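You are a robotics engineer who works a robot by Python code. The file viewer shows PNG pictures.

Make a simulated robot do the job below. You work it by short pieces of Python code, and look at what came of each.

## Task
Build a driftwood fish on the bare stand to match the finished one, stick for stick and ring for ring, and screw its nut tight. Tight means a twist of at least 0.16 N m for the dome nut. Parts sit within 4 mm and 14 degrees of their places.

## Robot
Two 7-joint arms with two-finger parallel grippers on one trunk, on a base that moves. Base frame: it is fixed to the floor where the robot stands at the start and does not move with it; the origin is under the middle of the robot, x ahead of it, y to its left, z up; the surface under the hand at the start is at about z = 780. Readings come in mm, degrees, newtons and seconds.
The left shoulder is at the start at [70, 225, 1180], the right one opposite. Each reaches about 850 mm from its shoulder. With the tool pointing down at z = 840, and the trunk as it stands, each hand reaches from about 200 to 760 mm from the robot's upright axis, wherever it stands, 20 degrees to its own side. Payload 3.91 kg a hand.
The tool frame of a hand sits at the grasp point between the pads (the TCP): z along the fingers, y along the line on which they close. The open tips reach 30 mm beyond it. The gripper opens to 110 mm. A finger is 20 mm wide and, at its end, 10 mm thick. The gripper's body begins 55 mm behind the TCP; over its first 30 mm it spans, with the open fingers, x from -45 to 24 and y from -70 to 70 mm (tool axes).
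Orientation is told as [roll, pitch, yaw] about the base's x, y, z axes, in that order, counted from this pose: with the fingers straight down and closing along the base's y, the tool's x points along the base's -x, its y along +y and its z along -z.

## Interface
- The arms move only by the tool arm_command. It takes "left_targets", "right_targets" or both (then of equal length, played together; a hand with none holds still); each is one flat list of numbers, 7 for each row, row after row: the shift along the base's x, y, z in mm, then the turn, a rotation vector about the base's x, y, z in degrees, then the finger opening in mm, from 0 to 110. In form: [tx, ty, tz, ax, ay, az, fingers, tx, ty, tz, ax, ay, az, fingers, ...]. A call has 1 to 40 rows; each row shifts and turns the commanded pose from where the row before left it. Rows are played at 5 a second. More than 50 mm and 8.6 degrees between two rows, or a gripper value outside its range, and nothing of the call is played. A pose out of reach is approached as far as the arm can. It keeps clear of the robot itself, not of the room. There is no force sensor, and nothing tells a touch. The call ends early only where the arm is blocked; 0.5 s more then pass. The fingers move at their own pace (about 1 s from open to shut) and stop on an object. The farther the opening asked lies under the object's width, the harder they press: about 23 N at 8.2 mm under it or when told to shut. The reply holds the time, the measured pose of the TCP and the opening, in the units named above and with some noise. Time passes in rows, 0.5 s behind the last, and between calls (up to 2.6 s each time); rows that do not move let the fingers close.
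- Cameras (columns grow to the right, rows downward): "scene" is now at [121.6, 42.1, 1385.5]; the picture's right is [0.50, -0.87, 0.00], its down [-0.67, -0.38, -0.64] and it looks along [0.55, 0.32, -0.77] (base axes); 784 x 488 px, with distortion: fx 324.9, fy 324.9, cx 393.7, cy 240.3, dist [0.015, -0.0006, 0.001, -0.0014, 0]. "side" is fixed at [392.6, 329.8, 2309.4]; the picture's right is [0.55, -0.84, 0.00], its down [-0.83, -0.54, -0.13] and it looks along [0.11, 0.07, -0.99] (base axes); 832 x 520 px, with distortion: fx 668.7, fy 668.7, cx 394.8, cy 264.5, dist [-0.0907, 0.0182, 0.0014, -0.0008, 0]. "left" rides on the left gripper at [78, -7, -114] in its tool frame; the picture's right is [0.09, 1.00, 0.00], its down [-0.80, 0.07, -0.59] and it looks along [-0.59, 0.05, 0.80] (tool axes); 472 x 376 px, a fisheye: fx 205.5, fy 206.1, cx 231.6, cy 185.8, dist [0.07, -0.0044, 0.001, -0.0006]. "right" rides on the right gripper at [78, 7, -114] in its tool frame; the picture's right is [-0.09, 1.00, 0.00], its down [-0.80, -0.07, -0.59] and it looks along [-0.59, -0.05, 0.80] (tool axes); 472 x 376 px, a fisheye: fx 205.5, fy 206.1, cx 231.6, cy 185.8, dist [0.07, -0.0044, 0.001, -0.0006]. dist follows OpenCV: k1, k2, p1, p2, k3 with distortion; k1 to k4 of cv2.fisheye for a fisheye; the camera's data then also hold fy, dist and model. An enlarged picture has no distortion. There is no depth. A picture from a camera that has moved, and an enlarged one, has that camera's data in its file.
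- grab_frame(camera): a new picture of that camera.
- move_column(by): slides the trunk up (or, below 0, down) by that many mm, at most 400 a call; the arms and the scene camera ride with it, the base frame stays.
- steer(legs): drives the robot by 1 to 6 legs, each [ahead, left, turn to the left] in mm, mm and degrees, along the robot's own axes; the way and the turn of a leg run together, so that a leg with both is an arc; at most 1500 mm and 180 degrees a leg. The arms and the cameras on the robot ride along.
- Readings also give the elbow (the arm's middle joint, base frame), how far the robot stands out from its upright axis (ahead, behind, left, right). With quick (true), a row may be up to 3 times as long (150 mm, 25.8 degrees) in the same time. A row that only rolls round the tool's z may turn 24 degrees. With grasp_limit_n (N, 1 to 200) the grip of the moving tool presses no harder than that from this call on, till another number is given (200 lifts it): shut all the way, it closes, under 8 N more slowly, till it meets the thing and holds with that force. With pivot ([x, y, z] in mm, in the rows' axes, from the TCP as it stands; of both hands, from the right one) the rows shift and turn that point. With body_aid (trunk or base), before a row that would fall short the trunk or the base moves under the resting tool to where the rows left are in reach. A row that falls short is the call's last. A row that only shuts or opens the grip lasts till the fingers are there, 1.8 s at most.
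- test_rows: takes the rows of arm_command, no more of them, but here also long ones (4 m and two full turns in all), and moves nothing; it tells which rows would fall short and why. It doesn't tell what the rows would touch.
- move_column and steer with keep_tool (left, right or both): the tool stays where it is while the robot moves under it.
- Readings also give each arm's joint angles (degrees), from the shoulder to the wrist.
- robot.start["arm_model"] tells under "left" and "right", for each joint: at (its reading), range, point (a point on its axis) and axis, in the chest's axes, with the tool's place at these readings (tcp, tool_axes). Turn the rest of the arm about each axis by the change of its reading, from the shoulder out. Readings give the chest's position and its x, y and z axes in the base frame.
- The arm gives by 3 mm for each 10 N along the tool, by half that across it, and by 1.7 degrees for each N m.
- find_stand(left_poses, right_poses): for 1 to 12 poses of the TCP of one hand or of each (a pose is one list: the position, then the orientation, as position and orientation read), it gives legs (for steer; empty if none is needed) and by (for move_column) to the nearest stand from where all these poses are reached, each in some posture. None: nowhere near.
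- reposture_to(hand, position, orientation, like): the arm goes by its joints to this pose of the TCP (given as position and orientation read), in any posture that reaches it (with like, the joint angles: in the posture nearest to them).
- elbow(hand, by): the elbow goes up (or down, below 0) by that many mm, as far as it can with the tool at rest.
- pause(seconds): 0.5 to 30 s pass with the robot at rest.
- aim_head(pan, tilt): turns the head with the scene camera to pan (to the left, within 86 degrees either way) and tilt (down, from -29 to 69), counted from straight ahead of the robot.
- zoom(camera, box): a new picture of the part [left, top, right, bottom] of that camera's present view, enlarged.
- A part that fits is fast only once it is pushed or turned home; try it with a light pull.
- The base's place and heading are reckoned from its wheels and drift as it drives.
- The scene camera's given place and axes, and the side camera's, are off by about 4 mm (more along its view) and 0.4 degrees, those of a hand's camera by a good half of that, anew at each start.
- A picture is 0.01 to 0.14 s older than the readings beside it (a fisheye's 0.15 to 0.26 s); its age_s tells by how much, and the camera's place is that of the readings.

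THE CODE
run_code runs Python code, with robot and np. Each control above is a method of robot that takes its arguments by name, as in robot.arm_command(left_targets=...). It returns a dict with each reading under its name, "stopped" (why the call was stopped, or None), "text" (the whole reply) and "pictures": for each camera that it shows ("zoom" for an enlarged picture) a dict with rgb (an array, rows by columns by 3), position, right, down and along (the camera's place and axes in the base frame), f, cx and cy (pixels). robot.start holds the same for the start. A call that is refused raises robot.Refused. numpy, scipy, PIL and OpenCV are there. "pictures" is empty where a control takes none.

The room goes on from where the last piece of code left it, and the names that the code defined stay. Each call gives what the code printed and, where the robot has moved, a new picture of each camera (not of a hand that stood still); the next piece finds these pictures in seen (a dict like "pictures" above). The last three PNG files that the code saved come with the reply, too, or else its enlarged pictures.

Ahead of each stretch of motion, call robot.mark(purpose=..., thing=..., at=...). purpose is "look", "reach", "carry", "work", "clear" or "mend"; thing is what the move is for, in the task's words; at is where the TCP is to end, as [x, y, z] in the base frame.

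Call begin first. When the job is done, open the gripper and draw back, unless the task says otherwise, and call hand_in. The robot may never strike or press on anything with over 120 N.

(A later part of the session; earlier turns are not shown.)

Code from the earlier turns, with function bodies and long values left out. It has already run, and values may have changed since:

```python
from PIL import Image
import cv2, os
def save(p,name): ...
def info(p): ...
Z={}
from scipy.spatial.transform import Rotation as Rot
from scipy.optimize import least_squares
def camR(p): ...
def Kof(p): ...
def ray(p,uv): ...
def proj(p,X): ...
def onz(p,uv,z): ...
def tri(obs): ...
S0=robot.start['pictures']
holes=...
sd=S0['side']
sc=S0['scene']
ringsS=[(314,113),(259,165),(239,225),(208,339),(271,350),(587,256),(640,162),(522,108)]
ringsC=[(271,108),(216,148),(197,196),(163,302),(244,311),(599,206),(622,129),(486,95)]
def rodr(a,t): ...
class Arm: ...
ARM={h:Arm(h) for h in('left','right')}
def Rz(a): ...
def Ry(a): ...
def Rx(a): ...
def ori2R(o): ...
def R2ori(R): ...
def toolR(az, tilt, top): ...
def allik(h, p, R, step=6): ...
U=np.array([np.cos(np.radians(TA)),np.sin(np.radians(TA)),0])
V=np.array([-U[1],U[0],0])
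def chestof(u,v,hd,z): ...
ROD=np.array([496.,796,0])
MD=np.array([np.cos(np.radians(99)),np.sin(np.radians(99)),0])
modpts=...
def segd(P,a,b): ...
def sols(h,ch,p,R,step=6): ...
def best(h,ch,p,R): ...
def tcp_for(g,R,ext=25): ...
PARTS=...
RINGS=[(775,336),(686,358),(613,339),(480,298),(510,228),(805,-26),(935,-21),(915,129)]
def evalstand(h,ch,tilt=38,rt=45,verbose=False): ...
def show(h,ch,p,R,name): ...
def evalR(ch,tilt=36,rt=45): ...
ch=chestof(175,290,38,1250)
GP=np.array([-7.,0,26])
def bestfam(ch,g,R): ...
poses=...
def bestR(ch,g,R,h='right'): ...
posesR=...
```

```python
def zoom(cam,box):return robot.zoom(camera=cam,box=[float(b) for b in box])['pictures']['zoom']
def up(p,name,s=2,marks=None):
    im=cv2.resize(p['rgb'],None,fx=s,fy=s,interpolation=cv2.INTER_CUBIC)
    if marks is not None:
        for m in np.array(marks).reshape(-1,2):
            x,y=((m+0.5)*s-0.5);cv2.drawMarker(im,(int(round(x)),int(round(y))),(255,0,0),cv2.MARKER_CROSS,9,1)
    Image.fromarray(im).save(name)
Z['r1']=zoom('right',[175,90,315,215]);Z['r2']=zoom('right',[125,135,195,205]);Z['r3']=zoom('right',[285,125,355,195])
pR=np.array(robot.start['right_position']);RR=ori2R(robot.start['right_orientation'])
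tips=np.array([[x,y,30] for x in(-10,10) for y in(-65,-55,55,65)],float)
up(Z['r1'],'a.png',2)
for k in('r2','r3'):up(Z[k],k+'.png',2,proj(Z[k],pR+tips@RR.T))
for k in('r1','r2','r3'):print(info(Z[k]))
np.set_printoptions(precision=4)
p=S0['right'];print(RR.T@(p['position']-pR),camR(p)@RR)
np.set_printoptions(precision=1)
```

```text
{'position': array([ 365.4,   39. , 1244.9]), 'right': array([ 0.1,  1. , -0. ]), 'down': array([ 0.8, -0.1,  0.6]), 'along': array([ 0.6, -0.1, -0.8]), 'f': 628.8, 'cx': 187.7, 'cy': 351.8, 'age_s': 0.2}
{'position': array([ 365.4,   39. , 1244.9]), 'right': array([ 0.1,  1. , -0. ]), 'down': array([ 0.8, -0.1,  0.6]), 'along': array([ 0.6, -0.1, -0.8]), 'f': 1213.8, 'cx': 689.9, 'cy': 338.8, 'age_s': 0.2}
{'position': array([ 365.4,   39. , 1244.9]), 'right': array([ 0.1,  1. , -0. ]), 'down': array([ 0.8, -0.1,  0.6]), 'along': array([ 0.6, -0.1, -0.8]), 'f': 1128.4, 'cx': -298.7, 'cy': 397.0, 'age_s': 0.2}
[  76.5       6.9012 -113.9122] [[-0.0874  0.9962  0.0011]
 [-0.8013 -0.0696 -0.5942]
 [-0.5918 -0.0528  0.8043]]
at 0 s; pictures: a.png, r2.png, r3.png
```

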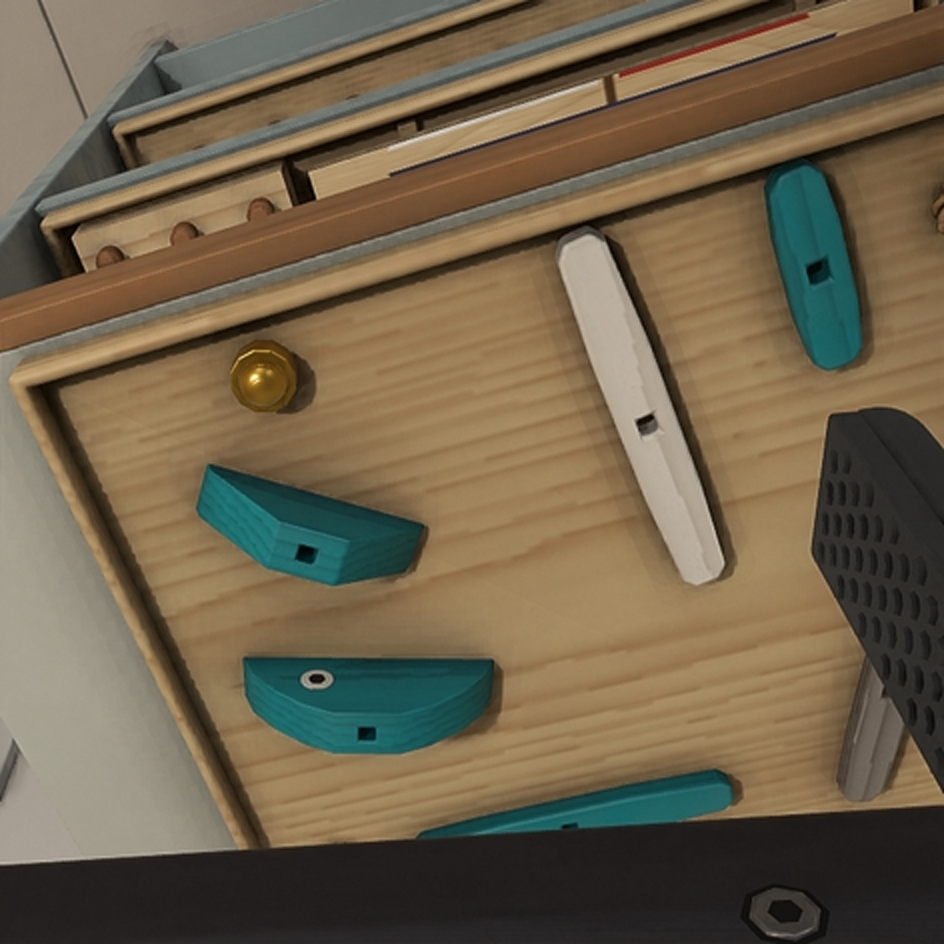

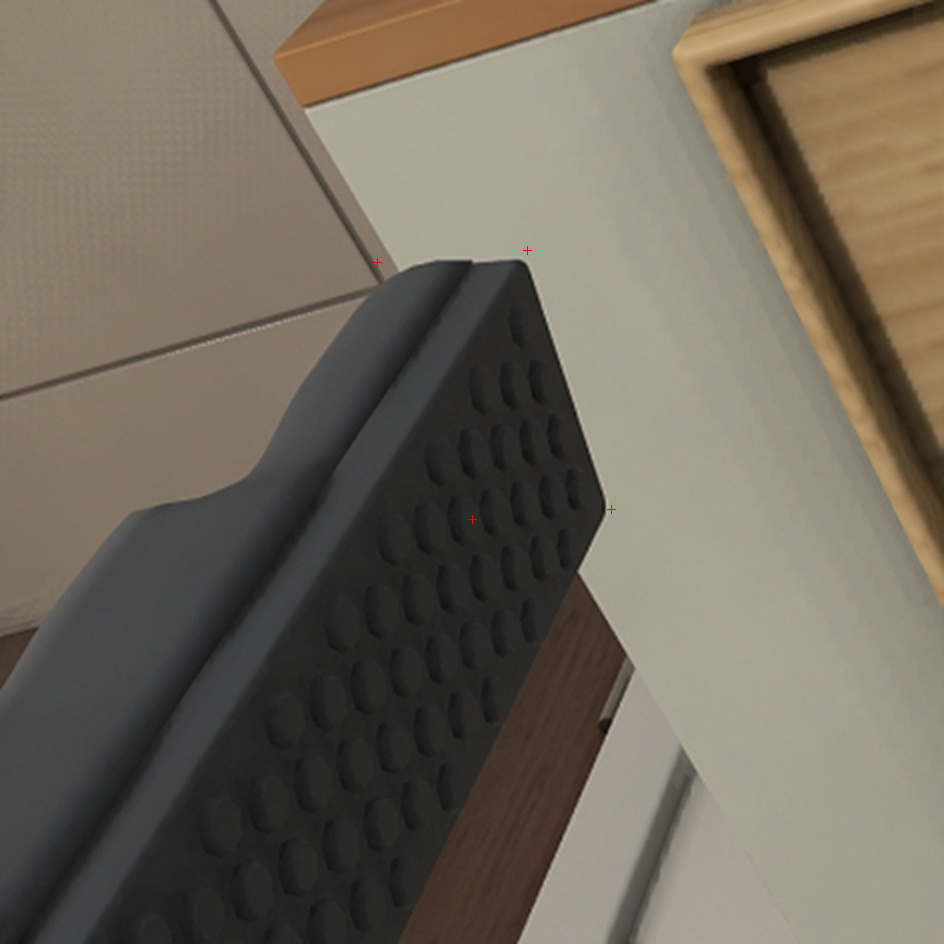

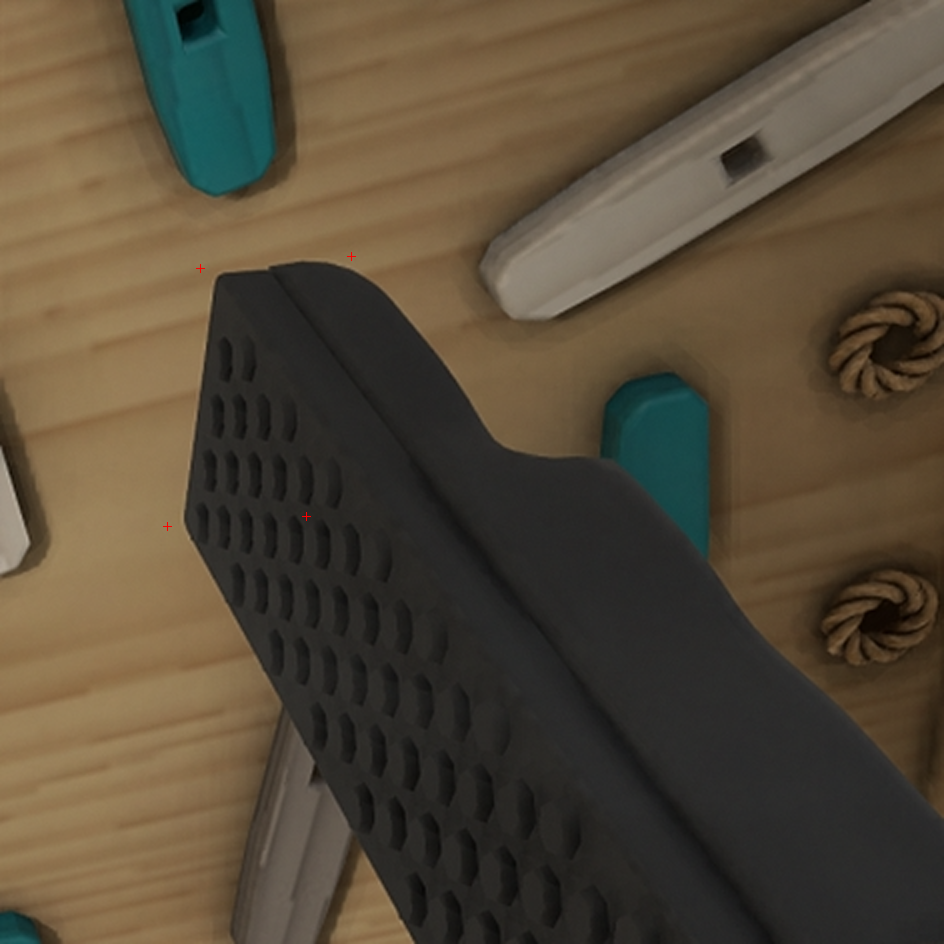

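```python
np.set_printoptions(precision=2)
for i in range(3):
    r=robot.grab_frame(camera='right');print(r['text'][:700]);print(list(r.keys()),r['pictures']['right']['position'])
r=robot.test_rows(right_targets=[0,0,50,0,0,0,110]);print(r['text'])
```

```text
taken
['stopped', 'text', 'taken', 'pictures'] [ 365.4   39.  1244.9]
taken
['stopped', 'text', 'taken', 'pictures'] [ 365.4   39.  1244.9]
taken
['stopped', 'text', 'taken', 'pictures'] [ 365.4   39.  1244.9]
every row is in reach
at 0 s; pictures: scene, side
```

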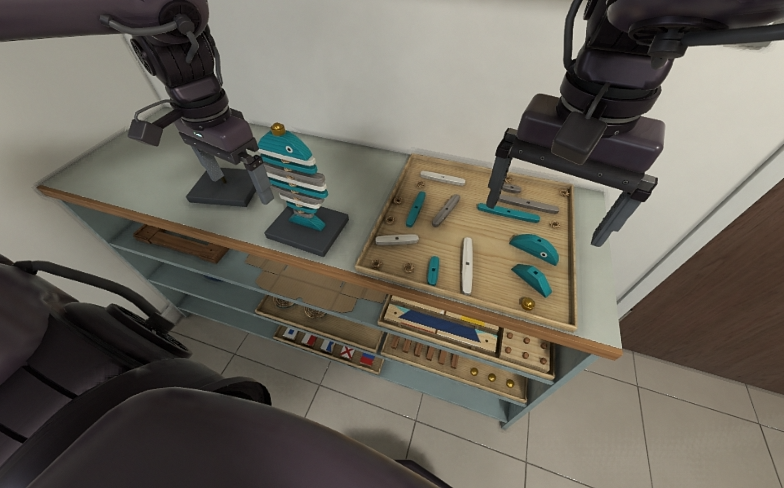

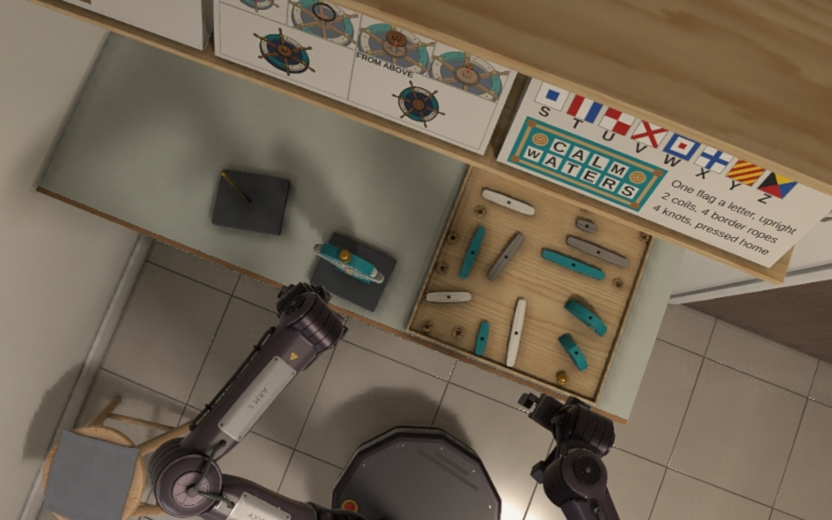

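```python
robot.mark(purpose='look',thing='shelf over the table',at=[442,32,1131])
r=robot.aim_head(pan=25,tilt=15);print(r['text']);H1=r['pictures'].get('scene')
```

```text
t: 1.4
left_position: [366.2, 493.6, 1037.6]
left_orientation: [-0.3, 0.2, 0.0]
left_gripper_width: 110.1
left_joint angles: [6.5, 122.0, -10.0, 106.4, -77.9, 29.8, 104.9]
left_elbow: [72.6, 481.7, 1338.1]
right_position: [442.3, 32.1, 1130.9]
right_orientation: [-0.1, 0.1, 0.0]
right_gripper_width: 110.3
right_joint angles: [153.1, -1.1, -128.5, 93.6, -44.6, 60.5, -172.1]
right_elbow: [216.9, -203.0, 1442.3]
trunk travel left (down, up): [-675.0, 265.0]
robot x, y, heading: [-1.5, 6.0, -0.0]
stands out: [488.0, 265.0, 563.0, 288.0]
chest position: [2.7, 2.8, 1180.3]
chest axes: [[1.0, 0.0, -0.0031], [0.0, 1.0, -0.0023], [0.0031, 0.0023, 1.0]]
head pan, tilt: [25.0, 14.9]
at 1 s; pictures: scene, side
```

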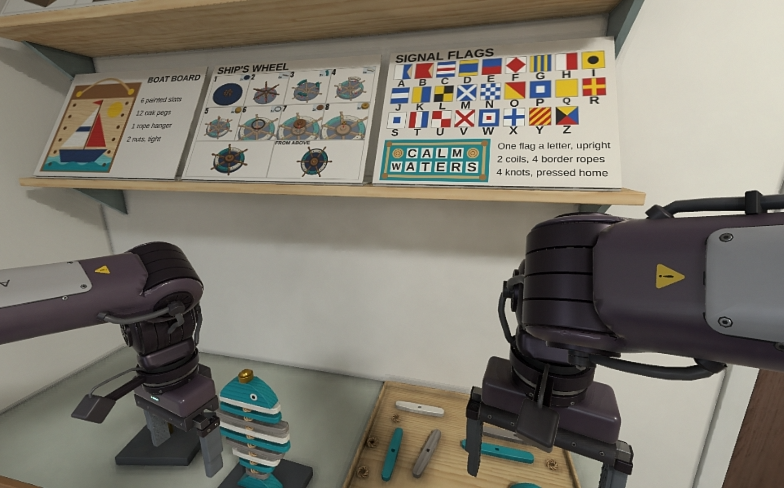

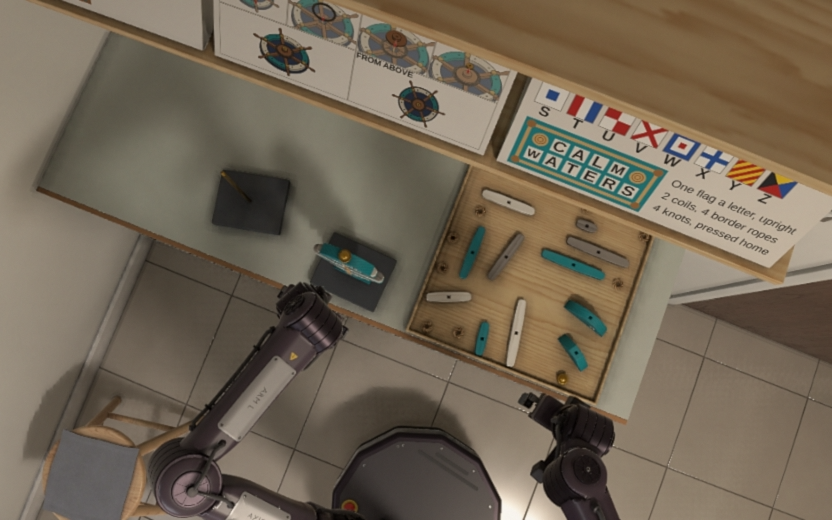

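```python
H1=seen['scene'];print(info(H1))
X,e=tri([(H1,(645,193)),(sd,(783,281))]);print('shelf corner',X,e,X@U,X@V)
X,e=tri([(H1,(372,184)),(sd,(497,161))]);print('sign corner',X,e,X@U,X@V)
Z['f3']=zoom('scene',[200,360,330,488]);save(Z['f3'],'a.png')
Z['f4']=zoom('scene',[90,340,250,488]);save(Z['f4'],'b.png')
```

```text
{'position': array([ 140.1,   43.4, 1439.9]), 'right': array([ 0.42, -0.91,  0.  ]), 'down': array([-0.24, -0.11, -0.97]), 'along': array([ 0.87,  0.41, -0.26]), 'f': 324.9, 'cx': 393.7, 'cy': 240.3, 'fy': 324.9, 'dist': array([ 0.01, -0.  ,  0.  , -0.  ,  0.  ]), 'model': 'radial', 'age_s': 0.041}
shelf corner [ 781.61  -93.25 1375.66] [5.04, 5.04] 746.4651650941164 -249.81356497907294
sign corner [ 699.44  353.18 1380.24] [1.78, 1.78] 756.5248047635099 204.0030074125806
at 1 s; pictures: a.png, b.png
```

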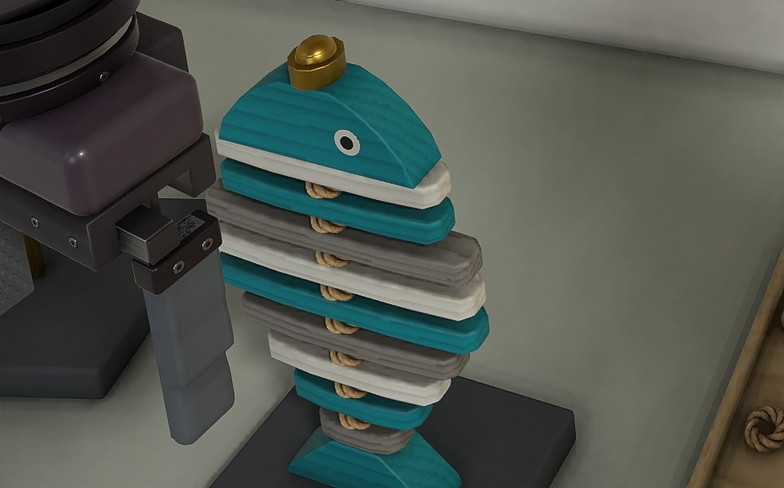

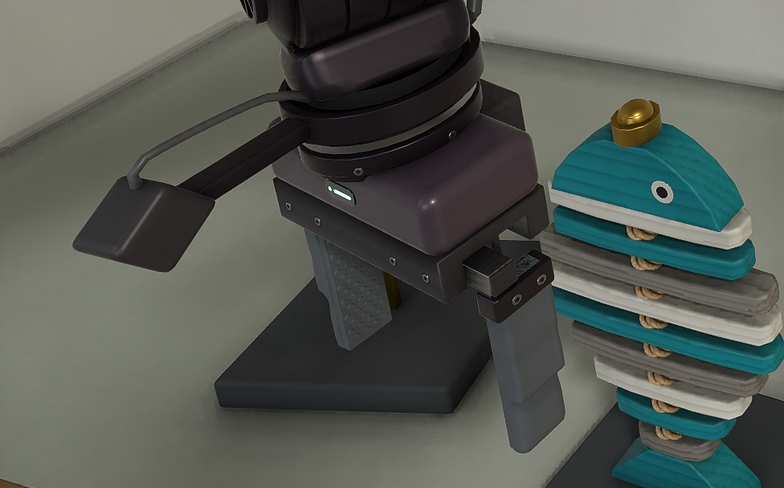

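```python
np.set_printoptions(precision=1)
def onplane(p,uv,o,n):
    d=ray(p,uv);t=((np.array(o)-p['position'])@n)/(d@n);return np.squeeze(p['position']+d*t[:,None])
pL=np.array([366.3,493.5,1037.6]);RL=ori2R([-0.25,0.15,0])
for yy in(-20,-26):
    P=onplane(Z['f4'],[(125,176),(215,200),(169,272),(78,252),(135,183),(140,155),(200,120)],pL+RL@[0,yy,0],RL[:,1]);print('cam box',yy,((P-pL)@RL)[:,[0,2]].tolist().__repr__()[:0],((P-pL)@RL)[:,[0,2]].round(0).tolist())
# bundle adjust
def half(uv):return (np.array(uv,float)+0.5)/2-0.5
obs={k:[('sc',Z['tray'],a),('sd',Z['trayside'],b)] for k,(a,b) in holes.items()}
obs['whiteL'].append(('r',Z['r1'],half((647,425))));obs['tealS'].append(('r',Z['r1'],half((819,271))));obs['tail'].append(('r',Z['r1'],half((306,553))));obs['head'].append(('r',Z['r1'],half((366,733.5))))
obs['whiteS'].append(('r',Z['r3'],half((744,158))))
for i,(a,b) in enumerate(zip(ringsC,ringsS)):obs['ring%d'%i]=[('sc',Z['tray'],a)]+([('sd',Z['trayside'],b)] if i<7 else [])
obs['ring2'].append(('r',Z['r3'],half((890,345))));obs['ring1'].append(('r',Z['r3'],half((880,617))))
obs['modnut']=[('sc',Z['fish'],(318,56)),('sd',Z['standside'],(554,323))]
obs['rodbase']=[('sc',Z['fish'],(150,237)),('sd',Z['b'],(387,269)),('l',Z['leftz'],(248,209))]
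obs['rodtop']=[('sd',Z['b'],(201,80)),('l',Z['c'],(283,307))]
cams=['sc','sd','r','l'];sig={'sc':(3,0.3),'sd':(3,0.3),'r':(1.0,0.2),'l':(1.5,0.2)}
names=[k for k in obs if len(obs[k])>1]
def corr(p,x):
    q=dict(p);R=Rot.from_rotvec(np.radians(x[3:])).as_matrix();q['position']=p['position']+x[:3]
    for k in('right','down','along'):q[k]=R@p[k]
    return q
sticks=['whiteM','tealM','grayM','whiteS','tealS','whiteL','tealL','grayL','grayS']
def resid(x):
    C={c:x[6*i:6*i+6] for i,c in enumerate(cams)};P=dict(zip(names,x[24:].reshape(-1,3)));r=[]
    for c in cams:r+=list(C[c][:3]/sig[c][0])+list(C[c][3:]/sig[c][1])
    for k in names:
        for c,p,uv in obs[k]:r+=list((proj(corr(p,C[c]),P[k])[0]-uv)/(0.6 if not k.startswith('ring') else 1.5))
    zs=np.array([P[k][2] for k in sticks]);r+=list((zs-zs.mean())/0.3)
    zs=np.array([P[k][2] for k in names if k.startswith('ring')]);r+=list((zs-zs.mean())/0.5)
    r+=list((P['rodbase']-P['rodtop'])[:2]/0.7)
    return np.array(r)
x0=np.r_[np.zeros(24),np.concatenate([tri([(p,uv) for c,p,uv in obs[k]])[0] for k in names])]
s=least_squares(resid,x0);print('cost',s.cost,len(s.fun))
CC={c:s.x[6*i:6*i+6] for i,c in enumerate(cams)};PP=dict(zip(names,s.x[24:].reshape(-1,3)))
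for c in cams:print(c,np.round(CC[c],2).tolist())
for k in names:print(k,PP[k])
f=corr(Z['fish'],CC['sc']);o=PP['modnut'];n=np.cross(MD,[0,0,1])
for nm,uv in [('whiteM',(441,163)),('tealM',(447,190)),('grayL',(471,220)),('whiteL',(477,247)),('tealL',(483,270)),('grayM',(469,290)),('whiteS',(458,310)),('tealS',(447,326)),('grayS',(437,340))]:
    X=onplane(f,uv,o,n);print(nm,'half length %.0f z %.0f'%(-(X-o)@MD,X[2]))
```

```text
cam box -20  [[91.0, -146.0], [70.0, -120.0], [87.0, -104.0], [107.0, -129.0], [90.0, -142.0], [86.0, -150.0], [69.0, -152.0]]
cam box -26  [[93.0, -149.0], [73.0, -124.0], [89.0, -108.0], [109.0, -132.0], [91.0, -145.0], [88.0, -154.0], [71.0, -155.0]]
cost 21.404395213760868 142
sc [4.03, 4.73, -4.58, 0.54, -0.12, 0.03]
sd [1.61, -2.1, 1.19, 0.12, 0.09, -0.37]
r [0.3, -0.36, 0.27, -0.06, -0.13, -0.21]
l [-2.08, 0.15, 0.23, -0.28, -0.2, 0.21]
whiteM [821.  293.7 797.9]
tealM [675.8 302.4 797.9]
grayM [709.3 232.  797.8]
whiteS [559.7 293.4 797.9]
tealS [521.  179.7 797.9]
whiteL [573.8 121.5 797.9]
tealL [778.   92.1 797.9]
grayL [834.   57.9 797.9]
grayS [871.8 111.4 797.7]
head [687.8   3.4 829.6]
tail [606.2 -12.5 818. ]
ring0 [770.1 338.3 789.2]
ring1 [681.5 359.7 789.2]
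ring2 [609.4 341.1 789.2]
ring3 [477.2 300.3 789.2]
ring4 [505.7 231.5 789.2]
ring5 [798.3 -19.4 789.2]
ring6 [928.7 -15.4 789.3]
modnut [ 490.2  506.5 1059.1]
rodbase [497.  797.1 803.6]
rodtop [ 497.3  797.5 1058. ]
whiteM half length 67 z 1004
tealM half length 67 z 984
grayL half length 80 z 965
whiteL half length 80 z 943
tealL half length 81 z 924
grayM half length 66 z 902
whiteS half length 54 z 880
tealS half length 41 z 860
grayS half length 29 z 842
at 1 s; pictures: none, as the robot has not moved
```

```python
TILT=41.;CT=np.array([-10.,0,30])
ST={};LOG=[]
def upd(r):
    ST.update({k:v for k,v in r.items() if k not in('pictures','text')})
    ST['p']=np.array(ST['right_position'],float);ST['R']=ori2R(ST['right_orientation']);ST['q']=np.array(ST['right_joint angles'],float);ST['w']=ST['right_gripper_width']
    ST['ch']=(np.array(ST['chest position'],float),np.array(ST['chest axes'],float).T)
    LOG.append((dict(ST),{c:info(p) for c,p in r.get('pictures',{}).items()}))
    return r
upd(r);ST['wc']=110.
def HR(az,tilt=TILT):return toolR(az,tilt,1)
def aztilt(R):
    az=np.degrees(np.arctan2(-R[0,1],R[1,1]))+180;az=(az+180)%360-180
    d=Rz(az)[:,0];return az,np.degrees(np.arctan2(R[:,2]@d,-R[2,2]))
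def Cnow():return ST['p']+ST['R']@CT
def rep():
    az,t=aztilt(ST['R']);print('t %.1f C'%ST['t'],Cnow(),'az %.1f tilt %.1f roll %.1f w %.1f'%(az,t,np.degrees(np.arcsin(ST['R'][2,1])),ST['w']),'q',ST['q'].round().astype(int),'E',np.array(ST['right_elbow']).round().astype(int),'chz',ST['ch'][0][2],'stop',ST['stopped'])
def plan(wps,az0=None,smooth=2.5,start=None):
    """wps: list of (C, az, tilt, opening, mm per row). returns list of (tcp,R,w), first = present pose"""
    if start is None:
        a,t=aztilt(ST['R']);C0=Cnow();w0=ST['wc'];Rs=ST['R']
    else:
        C0,a,t,w0=start;Rs=HR(a,t)
    if az0 is not None:a+=360*round((az0-a)/360)
    X=[np.r_[C0,a,t,w0]];T=[0.]
    for C,az,ti,w,v in wps:
        x=np.r_[C,az,ti,w];d=x-X[-1]
        dt=np.linalg.norm((x[:3]-HR(az,ti)@CT)-(X[-1][:3]-HR(X[-1][3],X[-1][4])@CT))
        T.append(T[-1]+max(max(np.linalg.norm(d[:3]),dt)/v,np.hypot(d[3],d[4])/7.8,0.3));X.append(x)
    X=np.array(X);n=int(np.ceil(T[-1]+smooth-0.2));ts=np.arange(n+1)*(T[-1]+smooth)/n
    off=np.linspace(-smooth,0,21)
    Y=np.array([[np.interp(t_+off,T,X[:,j]).mean() for j in range(6)] for t_ in ts])
    res=Rot.from_matrix(Rs@HR(a,t).T).as_rotvec();out=[]
    for i,y in enumerate(Y):
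        R=Rot.from_rotvec(res*max(0,1-i/min(n,6))).as_matrix()@HR(y[3],y[4]);out.append((y[:3]-R@CT,R,y[5]))
    return out
def torows(P):
    rows=[]
    for (p0,Ra,_),(p1,Rb,w) in zip(P[:-1],P[1:]):
        rows+=list(p1-p0)+list(np.degrees(Rot.from_matrix(Rb@Ra.T).as_rotvec()))+[float(np.clip(w,0,110))]
    return [round(float(x),4) for x in rows]
SHELF=np.array([746*U+v*V+[0,0,z] for v in np.arange(-250,1100,15) for z in(1355,1378)])
def clear(q,ch,h='right'):
    c,Rc=ch;p,R,pts,axs=ARM[h].fk(q,True);W=pts@Rc.T+c;p=Rc@p+c;R=Rc@R
    segs=[(W[1],W[3],55),(W[3],W[4],48),(W[4],W[5],52),(W[5],p-110*R[:,2],52),(p-92*R[:,2]-70*R[:,1],p-92*R[:,2]+70*R[:,1],35),(p-60*R[:,2],p+25*R[:,2],25)]
    m=min(segd(modpts,a[None],b[None])[0]-r_-12 for a,b,r_ in segs);s_=min(segd(SHELF,a[None],b[None])[0]-r_ for a,b,r_ in segs[:4])
    return m,s_,W[3]
def sim(P,q=None,ch=None,center=0.0,verbose=True,every=4):
    q=ST['q'].copy() if q is None else np.array(q,float);ch=ST['ch'] if ch is None else ch;c,Rc=ch;rng=ARM['right'].rng;mm=[]
    for i,(p,R,w) in enumerate(P):
        q,e,eo=ARM['right'].ik(Rc.T@(p-c),Rc.T@R,q,it=30,center=center)
        m,s_,E=clear(q,ch);mg=np.minimum(q-rng[:,0],rng[:,1]-q).min();mm.append((m,s_,mg,e))
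        if verbose and(i%every==0 or i==len(P)-1):print(' ',i,(p+R@CT).round().astype(int),q.round().astype(int),'E',E.round().astype(int),'model %d shelf %d margin %d err %.1f'%(m,s_,mg,e))
    mm=np.array(mm);print('  rows',len(P)-1,'min model %d shelf %d margin %d maxerr %.1f'%(*mm[:,:3].min(0),mm[:,3].max()))
    return q
def test(P):
    t=robot.test_rows(right_targets=torows(P))['text'];print('  test:',t);return t
def run(P,**kw):
    rows=torows(P);r=None
    for i in range(0,len(rows),280):
        r=upd(robot.arm_command(right_targets=rows[i:i+280],**kw))
        if r['stopped']:print(r['text']);break
    ST['wc']=rows[-1];rep()
    e=ST['p']-P[-1][0]
    if np.linalg.norm(e)>2:print('  OFF by',e);print(r['text'][:400])
    return r
rep()
tail=PP['tail']
show('right',ST['ch'],np.r_[tail[:2],797]-HR(65)@CT,HR(65),'tail65')
P=plan([(np.r_[tail[:2],860],65,TILT,55,42)],az0=180);q=sim(P);test(P)
P2=plan([(np.r_[tail[:2],860],65,TILT,55,42),(np.r_[tail[:2],797],65,TILT,55,20)],az0=180);q=sim(P2,center=0.2);test(P2)
```

```text
t 1.4 C [ 452.2   32.  1100.9] az -180.0 tilt 0.1 roll -0.1 w 110.3 q [ 153   -1 -128   94  -45   60 -172] E [ 217 -203 1442] chz 1180.3 stop None
tail65
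    [  31   -6    5   67  -74  -59 -171] E [ 242 -197  936] cl 121 m 1
    [  38   13  -24   69  -69  -33 -151] E [ 265 -284  960] cl 198 m 14
    [  54   28  -60   74  -55   -9 -131] E [ 297 -349 1028] cl 268 m 29
    [  75   32  -96   78  -35    6 -111] E [ 325 -366 1111] cl 299 m 48
    [  93   26 -127   80  -13   12  -91] E [ 346 -341 1184] cl 296 m 19
    [ 30 -19  22  70 -67 -75 169] E [ 227 -136  941] cl 74 m 3
  0 [ 452   32 1101] [ 153   -2 -129   92  -44   61 -172] E [ 218 -198 1440] model 359 shelf 255 margin 0 err 0.0
  4 [ 480   24 1058] [ 141   -2 -131   84  -48   62 -159] E [ 267 -199 1405] model 347 shelf 215 margin 12 err 0.0
  8 [519  13 996] [ 125    6 -128   77  -50   56 -140] E [ 323 -239 1341] model 375 shelf 201 margin 19 err 0.0
  12 [559   1 934] [ 109   19 -119   77  -45   40 -119] E [ 345 -307 1267] model 388 shelf 239 margin 28 err 0.0
  16 [598 -10 873] [  95   31 -112   84  -33   16 -100] E [ 335 -364 1196] model 409 shelf 312 margin 35 err 0.0
  18 [606 -12 860] [  92   33 -111   85  -30   11  -97] E [ 332 -371 1183] model 415 shelf 331 margin 36 err 0.0
  rows 18 min model 347 shelf 199 margin 0 maxerr 0.0
  test: every row is in reach
  0 [ 452   32 1101] [ 156   -4 -134   94  -32   63 -165] E [ 202 -189 1448] model 359 shelf 255 margin 6 err 0.0
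  4 [ 478   25 1061] [ 144   -3 -135   86  -39   63 -155] E [ 254 -193 1415] model 347 shelf 217 margin 12 err 0.0
  8 [ 516   14 1001] [ 126    5 -128   77  -50   57 -142] E [ 320 -234 1346] model 375 shelf 200 margin 18 err 0.0
  12 [554   3 941] [ 107   19 -113   75  -54   39 -127] E [ 349 -303 1259] model 385 shelf 227 margin 29 err 0.0
  16 [592  -8 882] [  87   31  -96   80  -48   14 -112] E [ 335 -364 1164] model 405 shelf 292 margin 35 err 0.0
  20 [606 -12 812] [  73   33  -90   79  -40    4 -113] E [ 321 -369 1104] model 423 shelf 361 margin 43 err 0.0
  22 [606 -12 797] [  72   32  -90   77  -39    4 -114] E [ 321 -366 1096] model 426 shelf 372 margin 45 err 0.0
  rows 22 min model 347 shelf 199 margin 6 maxerr 0.0
  test: every row is in reach
at 1 s; pictures: scene, side
```

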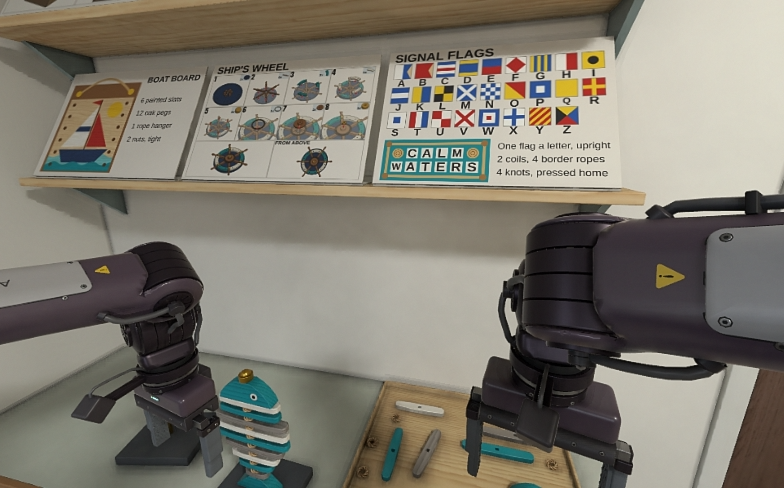

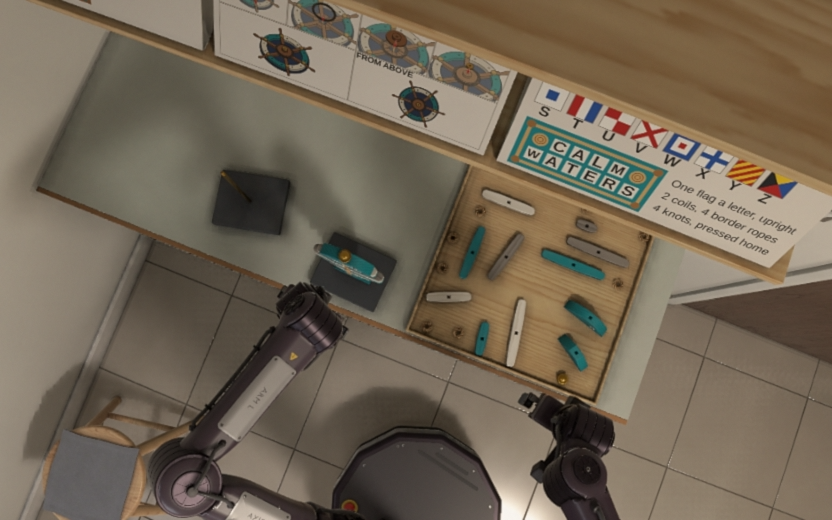

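```python
robot.mark(purpose='reach',thing='tail of the fish',at=list(np.r_[tail[:2],797]-HR(65)@CT))
r=run(P);print(r['text']);print(info(r['pictures']['right']))
p=r['pictures']['right'];np.set_printoptions(precision=4);print(ST['R'].T@(p['position']-ST['p']),camR(p)@ST['R']);np.set_printoptions(precision=1)
V1=dict(ST);V1['full']=p
V1['z1']=zoom('right',[150,70,310,215]);up(V1['z1'],'a.png',2)
```

```text
t 6.1 C [603.  -16.6 861.8] az 64.9 tilt 40.6 roll 0.0 w 54.8 q [  93   34 -112   87  -30   10  -96] E [ 329 -377 1185] chz 1179.4 stop None
  OFF by [-3.1 -3.9  1.9]
t: 6.1
left_position: [366.2, 493.4, 1037.6]
left_orientation: [-0.3, 0.2, 0.0]
left_gripper_width: 110.1
left_joint angles: [6.8, 121.9, -10.3, 106.4, -77.9, 29.8, 104.8]
left_elbow: [67.6, 484.0, 1335.6]
right_position: [597.9, -27.4, 891.1]
right_orientation: [0.0, 40.6, -115.1]
right_gripper_width: 54.8
right_joint angles: [93.2, 34.0, -111.5, 87.2, -29.9, 10.1, -96.5]
right_elbow: [329.1, -37
t: 6.1
left_position: [366.2, 493.4, 1037.6]
left_orientation: [-0.3, 0.2, 0.0]
left_gripper_width: 110.1
left_joint angles: [6.8, 121.9, -10.3, 106.4, -77.9, 29.8, 104.8]
left_elbow: [67.6, 484.0, 1335.6]
right_position: [597.9, -27.4, 891.1]
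right_orientation: [0.0, 40.6, -115.1]
right_gripper_width: 54.8
right_joint angles: [93.2, 34.0, -111.5, 87.2, -29.9, 10.1, -96.5]
right_elbow: [329.1, -376.6, 1184.8]
right joints allow a turn about the tool's z of: [310.0, -100.0]
trunk travel left (down, up): [-675.0, 265.0]
robot x, y, heading: [-1.5, 6.0, -0.0]
stands out: [644.0, 265.0, 563.0, 454.0]
chest position: [3.8, 2.0, 1179.4]
chest axes: [[1.0, 0.0, -0.0037], [0.0, 1.0, -0.0013], [0.0037, 0.0012, 1.0]]
head pan, tilt: [25.0, 14.9]
Traceback (most recent call last):
  File "code21", line 3, in <module>
    r=run(P);print(r['text']);print(info(r['pictures']['right']))
                                         ~~~~~~~~~~~~~^^^^^^^^^
KeyError: 'right'
at 6 s; pictures: scene, right, side
```

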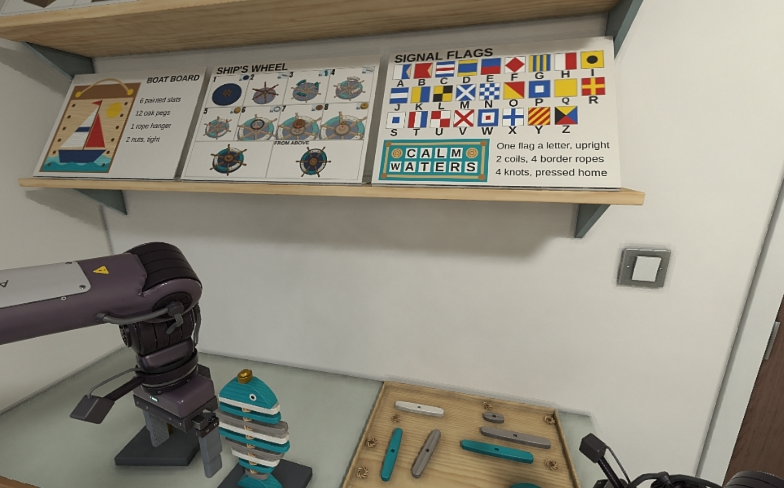

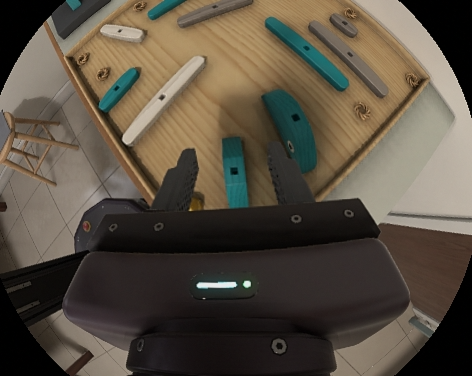

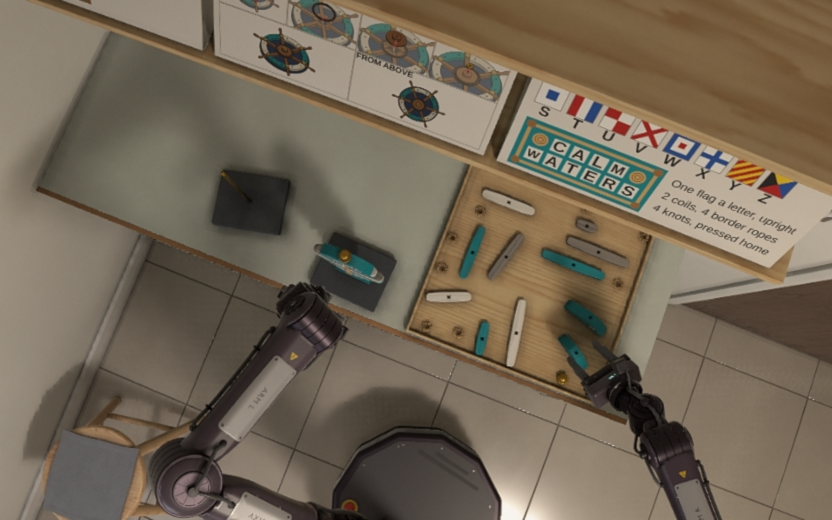

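```python
p=seen['right'];np.set_printoptions(precision=4);print(ST['R'].T@(p['position']-ST['p']),camR(p)@ST['R']);np.set_printoptions(precision=1)
HE=np.zeros(6)   # correction of the right camera, in its own axes (mm, deg)
def fixr(p,he=None):
    he=HE if he is None else he
    q=dict(p);M=camR(p);q['position']=p['position']+M.T@he[:3];M2=Rot.from_rotvec(np.radians(he[3:])).as_matrix().T@M
    q['right'],q['down'],q['along']=M2;return q
def full(cam):return robot.grab_frame(camera=cam)['pictures'][cam]
def look(cam,F,X,rad,fix=lambda p:p):
    Ff=fix(F);X=np.array(X,float);c=proj(Ff,X)[0];h=max(rad*F['f']/np.linalg.norm(X-F['position']),F['rgb'].shape[1]/12 if cam in('left','right') else F['rgb'].shape[0]/12)
    Hh,Ww=F['rgb'].shape[:2]
    return zoom(cam,[max(0,c[0]-h),max(0,c[1]-h),min(Ww,c[0]+h),min(Hh,c[1]+h)])
def ortho(p,X,az,hl,hw,s=16):
    # picture's up = direction az, right = to the right of it
    d=Rz(az)[:,0];n=-Rz(az)[:,1]
    a=(np.arange(int(2*hl*s))+0.5)/s;b=(np.arange(int(2*hw*s))+0.5)/s
    G=np.array(X,float)+(hl-a)[:,None,None]*d+(b-hw)[None,:,None]*n
    uv=proj(p,G.reshape(-1,3)).reshape(len(a),len(b),2).astype(np.float32)
    return cv2.remap(p['rgb'],uv[...,0],uv[...,1],cv2.INTER_CUBIC)
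from scipy.ndimage import map_coordinates,gaussian_filter
from scipy.optimize import minimize
def fithole(p,X,az,size=8.0,srch=4.0,free=True):
    s=12;h=size/2+srch+3
    im=ortho(p,X,az,h,h,s).astype(float);L=np.log(im.sum(-1)+30)
    gy=gaussian_filter(L,2.0,order=(1,0));gx=gaussian_filter(L,2.0,order=(0,1));t=np.linspace(-0.8,0.8,17)
    def score(x):
        cx,cy,th,a=x;c,s_=np.cos(np.radians(th)),np.sin(np.radians(th));tot=0
        for nx,ny in((c,s_),(-s_,c),(-c,-s_),(s_,-c)):
            px=(cx+a/2*(nx-t*ny)+h)*s-0.5;py=(cy+a/2*(ny+t*nx)+h)*s-0.5
            g=map_coordinates(gx,[py,px],order=1)*nx+map_coordinates(gy,[py,px],order=1)*ny
            tot+=np.sqrt(max(g.mean(),0)+1e-4)
        return -tot
    gs=np.arange(-srch,srch+.01,0.4);x=min(([cx,cy,0,size] for cx in gs for cy in gs),key=score)
    f=(lambda y:score(y)+0.002*(y[3]-size)**2) if free else (lambda y:score([*y[:3],size]))
    o=minimize(f,x,method='Nelder-Mead',options=dict(initial_simplex=np.array(x)+np.r_[[np.zeros(4)],np.diag([.3,.3,3,.3])],xatol=0.01));x=o.x
    if not free:x[3]=size
    Xc=np.array(X,float)-x[1]*Rz(az)[:,0]-x[0]*Rz(az)[:,1]
    v=np.clip(im*min(3,200/np.percentile(im,98)),0,255).astype(np.uint8).copy();c,s_=np.cos(np.radians(x[2])),np.sin(np.radians(x[2]))
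    for i,j in((1,1),(1,-1),(-1,-1),(-1,1)):
        cv2.circle(v,(int(round((x[0]+x[3]/2*(i*c-j*s_)+h)*s-.5)),int(round((x[1]+x[3]/2*(i*s_+j*c)+h)*s-.5))),1,(255,0,0),-1)
    return Xc,az-x[2],x[3],v
def montage(ims,name,cols=4,labels=None):
    h=max(i.shape[0] for i in ims);w=max(i.shape[1] for i in ims);cols=min(cols,len(ims));rows=-(-len(ims)//cols);M=np.zeros((rows*h,cols*w,3),np.uint8)
    for k,i in enumerate(ims):
        M[k//cols*h:k//cols*h+i.shape[0],k%cols*w:k%cols*w+i.shape[1]]=i
        if labels:cv2.putText(M,str(labels[k]),(k%cols*w+3,k//cols*h+14),0,0.5,(255,255,0),1)
    Image.fromarray(M).save(name)
AZ={k:v[1] for k,v in PARTS.items()}
F1=p;OBS=[];ims=[];lab=[]
for k in['tail','head','whiteL','tealS','whiteS','tealL','grayL','grayS','grayM']:
    z=look('right',F1,PP[k],20);Xc,a,sz,v=fithole(z,PP[k],AZ[k],8.0,5);ims.append(v);lab.append(k+'1')
    print(k,Xc-PP[k],'az %.1f size %.2f'%(a,sz));OBS.append((k,1,z,proj(z,Xc)[0]))
for k,z in[('tail',Z['r1']),('head',Z['r1']),('whiteL',Z['r1']),('tealS',Z['r1']),('whiteS',Z['r3'])]:
    Xc,a,sz,v=fithole(z,PP[k],AZ[k],8.0,5);ims.append(v);lab.append(k+'0')
    print(k,Xc-PP[k],'az %.1f size %.2f'%(a,sz));OBS.append((k,0,z,proj(z,Xc)[0]))
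montage(ims,'a.png',5,lab)
z=zoom('right',[165,115,305,215]);Z['t1']=z
tips=np.array([[x,y,30] for x in(-10,10) for y in(-ST['w']/2,ST['w']/2)],float)
up(z,'b.png',2,proj(z,ST['p']+tips@ST['R'].T))
```

```text
[  79.0052    7.3167 -112.1937] [[-0.0869  0.9962 -0.0018]
 [-0.8013 -0.071  -0.594 ]
 [-0.5919 -0.0501  0.8045]]
tail [-0.2  1.1  0. ] az -112.1 size 7.25
head [0.  0.9 0. ] az -95.7 size 7.14
whiteL [-1.  0.  0.] az 22.4 size 6.33
tealS [-1.   0.1  0. ] az 20.3 size 7.37
whiteS [-0.9 -0.9  0. ] az -56.7 size 7.50
tealL [-0.2  1.1  0. ] az -79.7 size 6.94
grayL [0.9 1.9 0. ] az -80.0 size 6.89
grayS [1.4 2.7 0. ] az -77.4 size 7.37
grayM [-1.8  0.8  0. ] az -2.6 size 6.22
tail [-1.   2.1  0. ] az -115.8 size 6.88
head [-2.   2.4  0. ] az -95.8 size 6.87
whiteL [-1.9  1.3  0. ] az 24.6 size 6.81
tealS [-1.9  0.9  0. ] az 21.3 size 7.19
whiteS [-2.4  1.3  0. ] az -54.6 size 7.35
at 6 s; pictures: a.png, b.png
```

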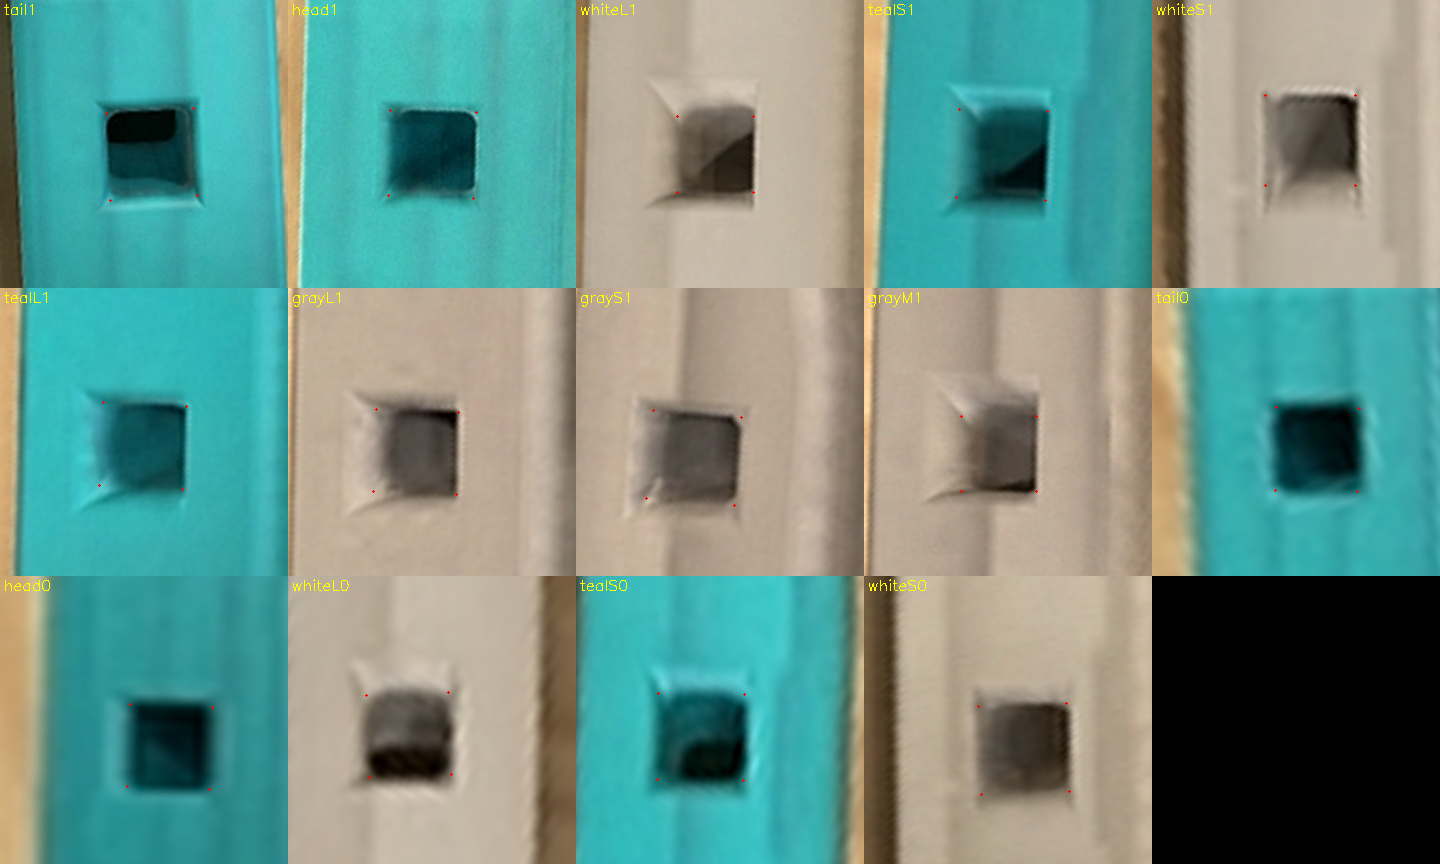

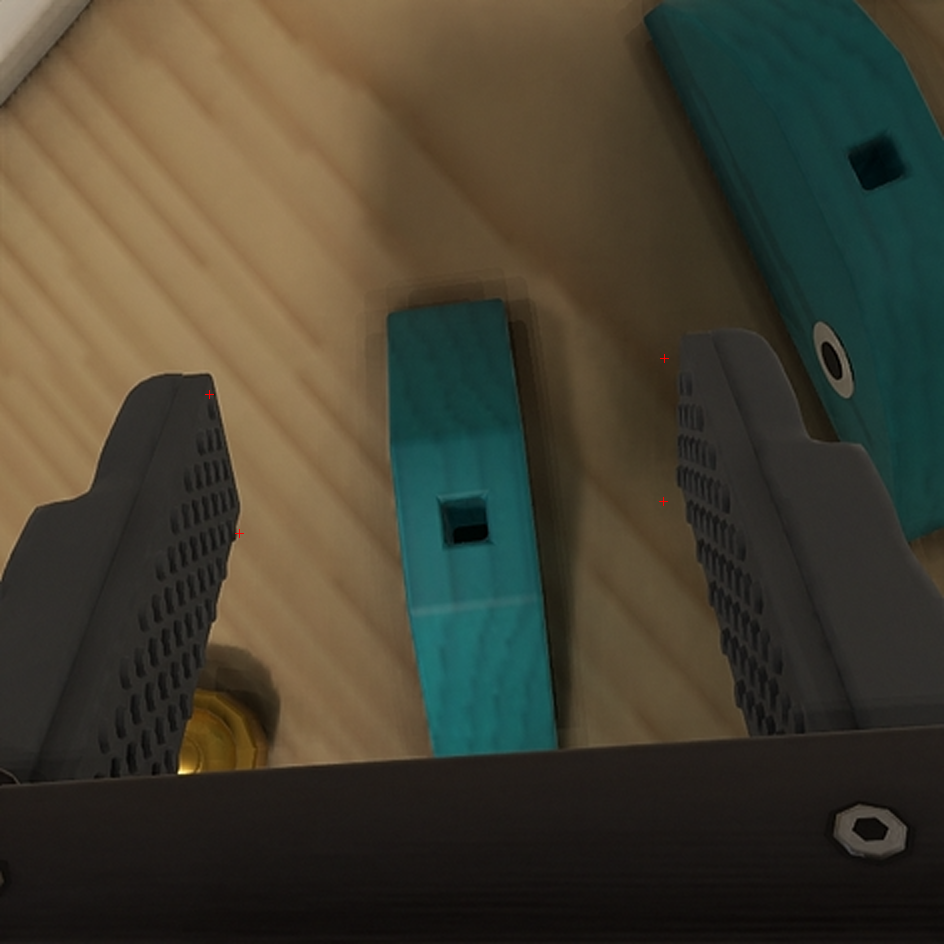

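```python
np.set_printoptions(precision=2)
print(F1['position'],ST['p'])
for i in range(3):
    r=upd(robot.pause(seconds=0.5));p=full('right');print(ST['t'],ST['p'],ST['right_orientation'],ST['q'],p['position'],ST['R'].T@(p['position']-ST['p']))
c,Rc=ST['ch'];pp,RR_=ARM['right'].fk(ST['q']);print('fk',Rc@pp+c,R2ori(Rc@RR_))
np.set_printoptions(precision=1)
```

```text
[ 599.   -42.3 1027.7] [597.9 -27.4 891.1]
6.6 [599.2 -25.5 889. ] [0.0, 40.6, -115.1] [  93.2   33.8 -111.5   87.1  -29.8   10.1  -96.5] [ 597.9  -42.  1026.6] [  77.78    5.82 -114.56]
7.1 [599.1 -25.4 888.9] [0.0, 40.6, -115.1] [  93.1   33.8 -111.5   87.1  -29.8   10.   -96.5] [ 597.8  -42.  1026.5] [  77.71    5.86 -114.62]
7.6 [599.2 -25.5 889. ] [0.0, 40.6, -115.1] [  93.2   33.8 -111.5   87.1  -29.8   10.   -96.5] [ 597.8  -42.1 1026.6] [  77.68    5.77 -114.64]
fk [596.02 -27.35 891.74] [   0.3    40.84 -114.95]
at 8 s; pictures: scene, side
```

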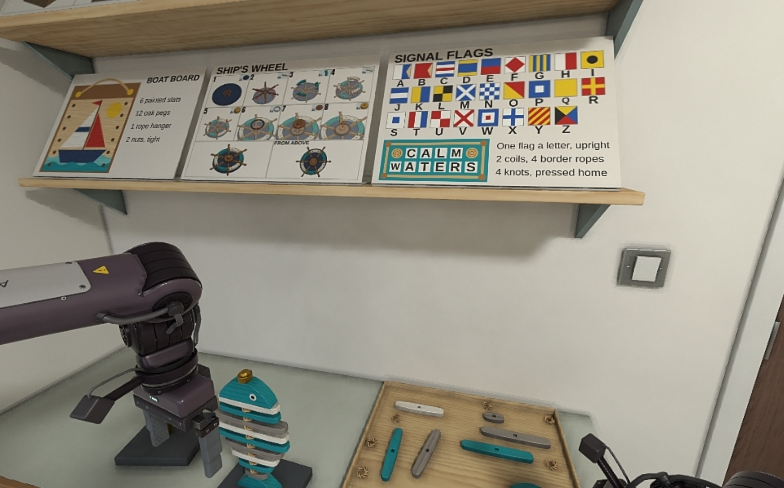

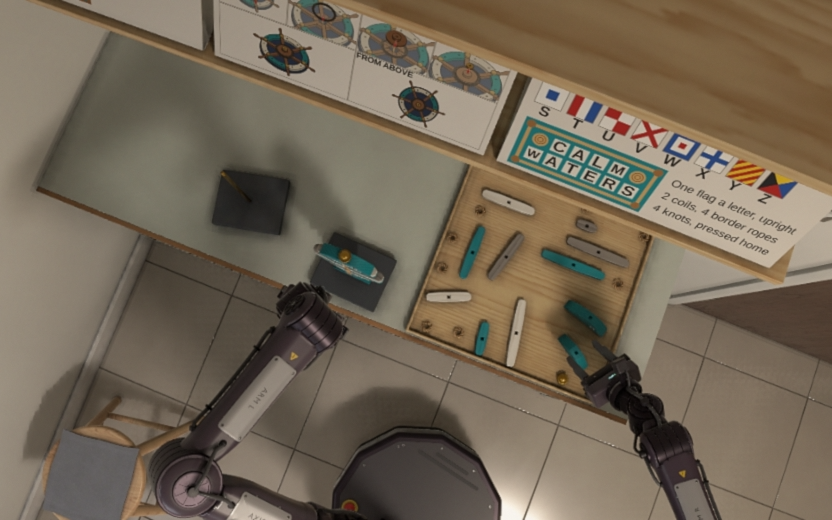

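```python
np.set_printoptions(precision=2)
F2=full('right')
for k in['tail','head','whiteL','tealS','whiteS','tealL','grayL','grayS','grayM']:
    z=look('right',F2,PP[k],20);Xc,a,sz,v=fithole(z,PP[k],AZ[k],7.2,5)
    o=[o for o in OBS if o[0]==k and o[1]==1][0];X1=fithole(o[2],PP[k],AZ[k],7.2,5)[0]
    print(k,Xc-PP[k],X1-PP[k],'az %.1f size %.2f'%(a,sz));OBS.append((k,2,z,proj(z,Xc)[0]))
np.set_printoptions(precision=1)
```

```text
tail [-0.99  1.31  0.  ] [-0.24  1.07  0.  ] az -112.3 size 7.19
head [-1.41  1.02  0.  ] [0.04 0.87 0.  ] az -95.9 size 7.08
whiteL [-1.3  -0.25  0.  ] [-0.82  0.33  0.  ] az 21.1 size 6.84
tealS [-1.28 -0.8   0.  ] [-1.    0.12  0.  ] az 20.4 size 7.33
whiteS [-1.29 -2.86  0.  ] [-0.83 -0.91  0.  ] az -56.7 size 7.42
tealL [-2.37  0.52  0.  ] [-0.2   1.13  0.  ] az -79.3 size 6.95
grayL [-1.81  1.51  0.  ] [0.94 1.91 0.  ] az -81.0 size 6.95
grayS [-1.83  1.74  0.  ] [1.44 2.69 0.  ] az -77.0 size 7.33
grayM [-3.45 -0.91  0.  ] [-1.82  0.81  0.  ] az -2.6 size 6.25
at 8 s; pictures: 057_zoom.png, 058_zoom.png, 059_zoom.png
```

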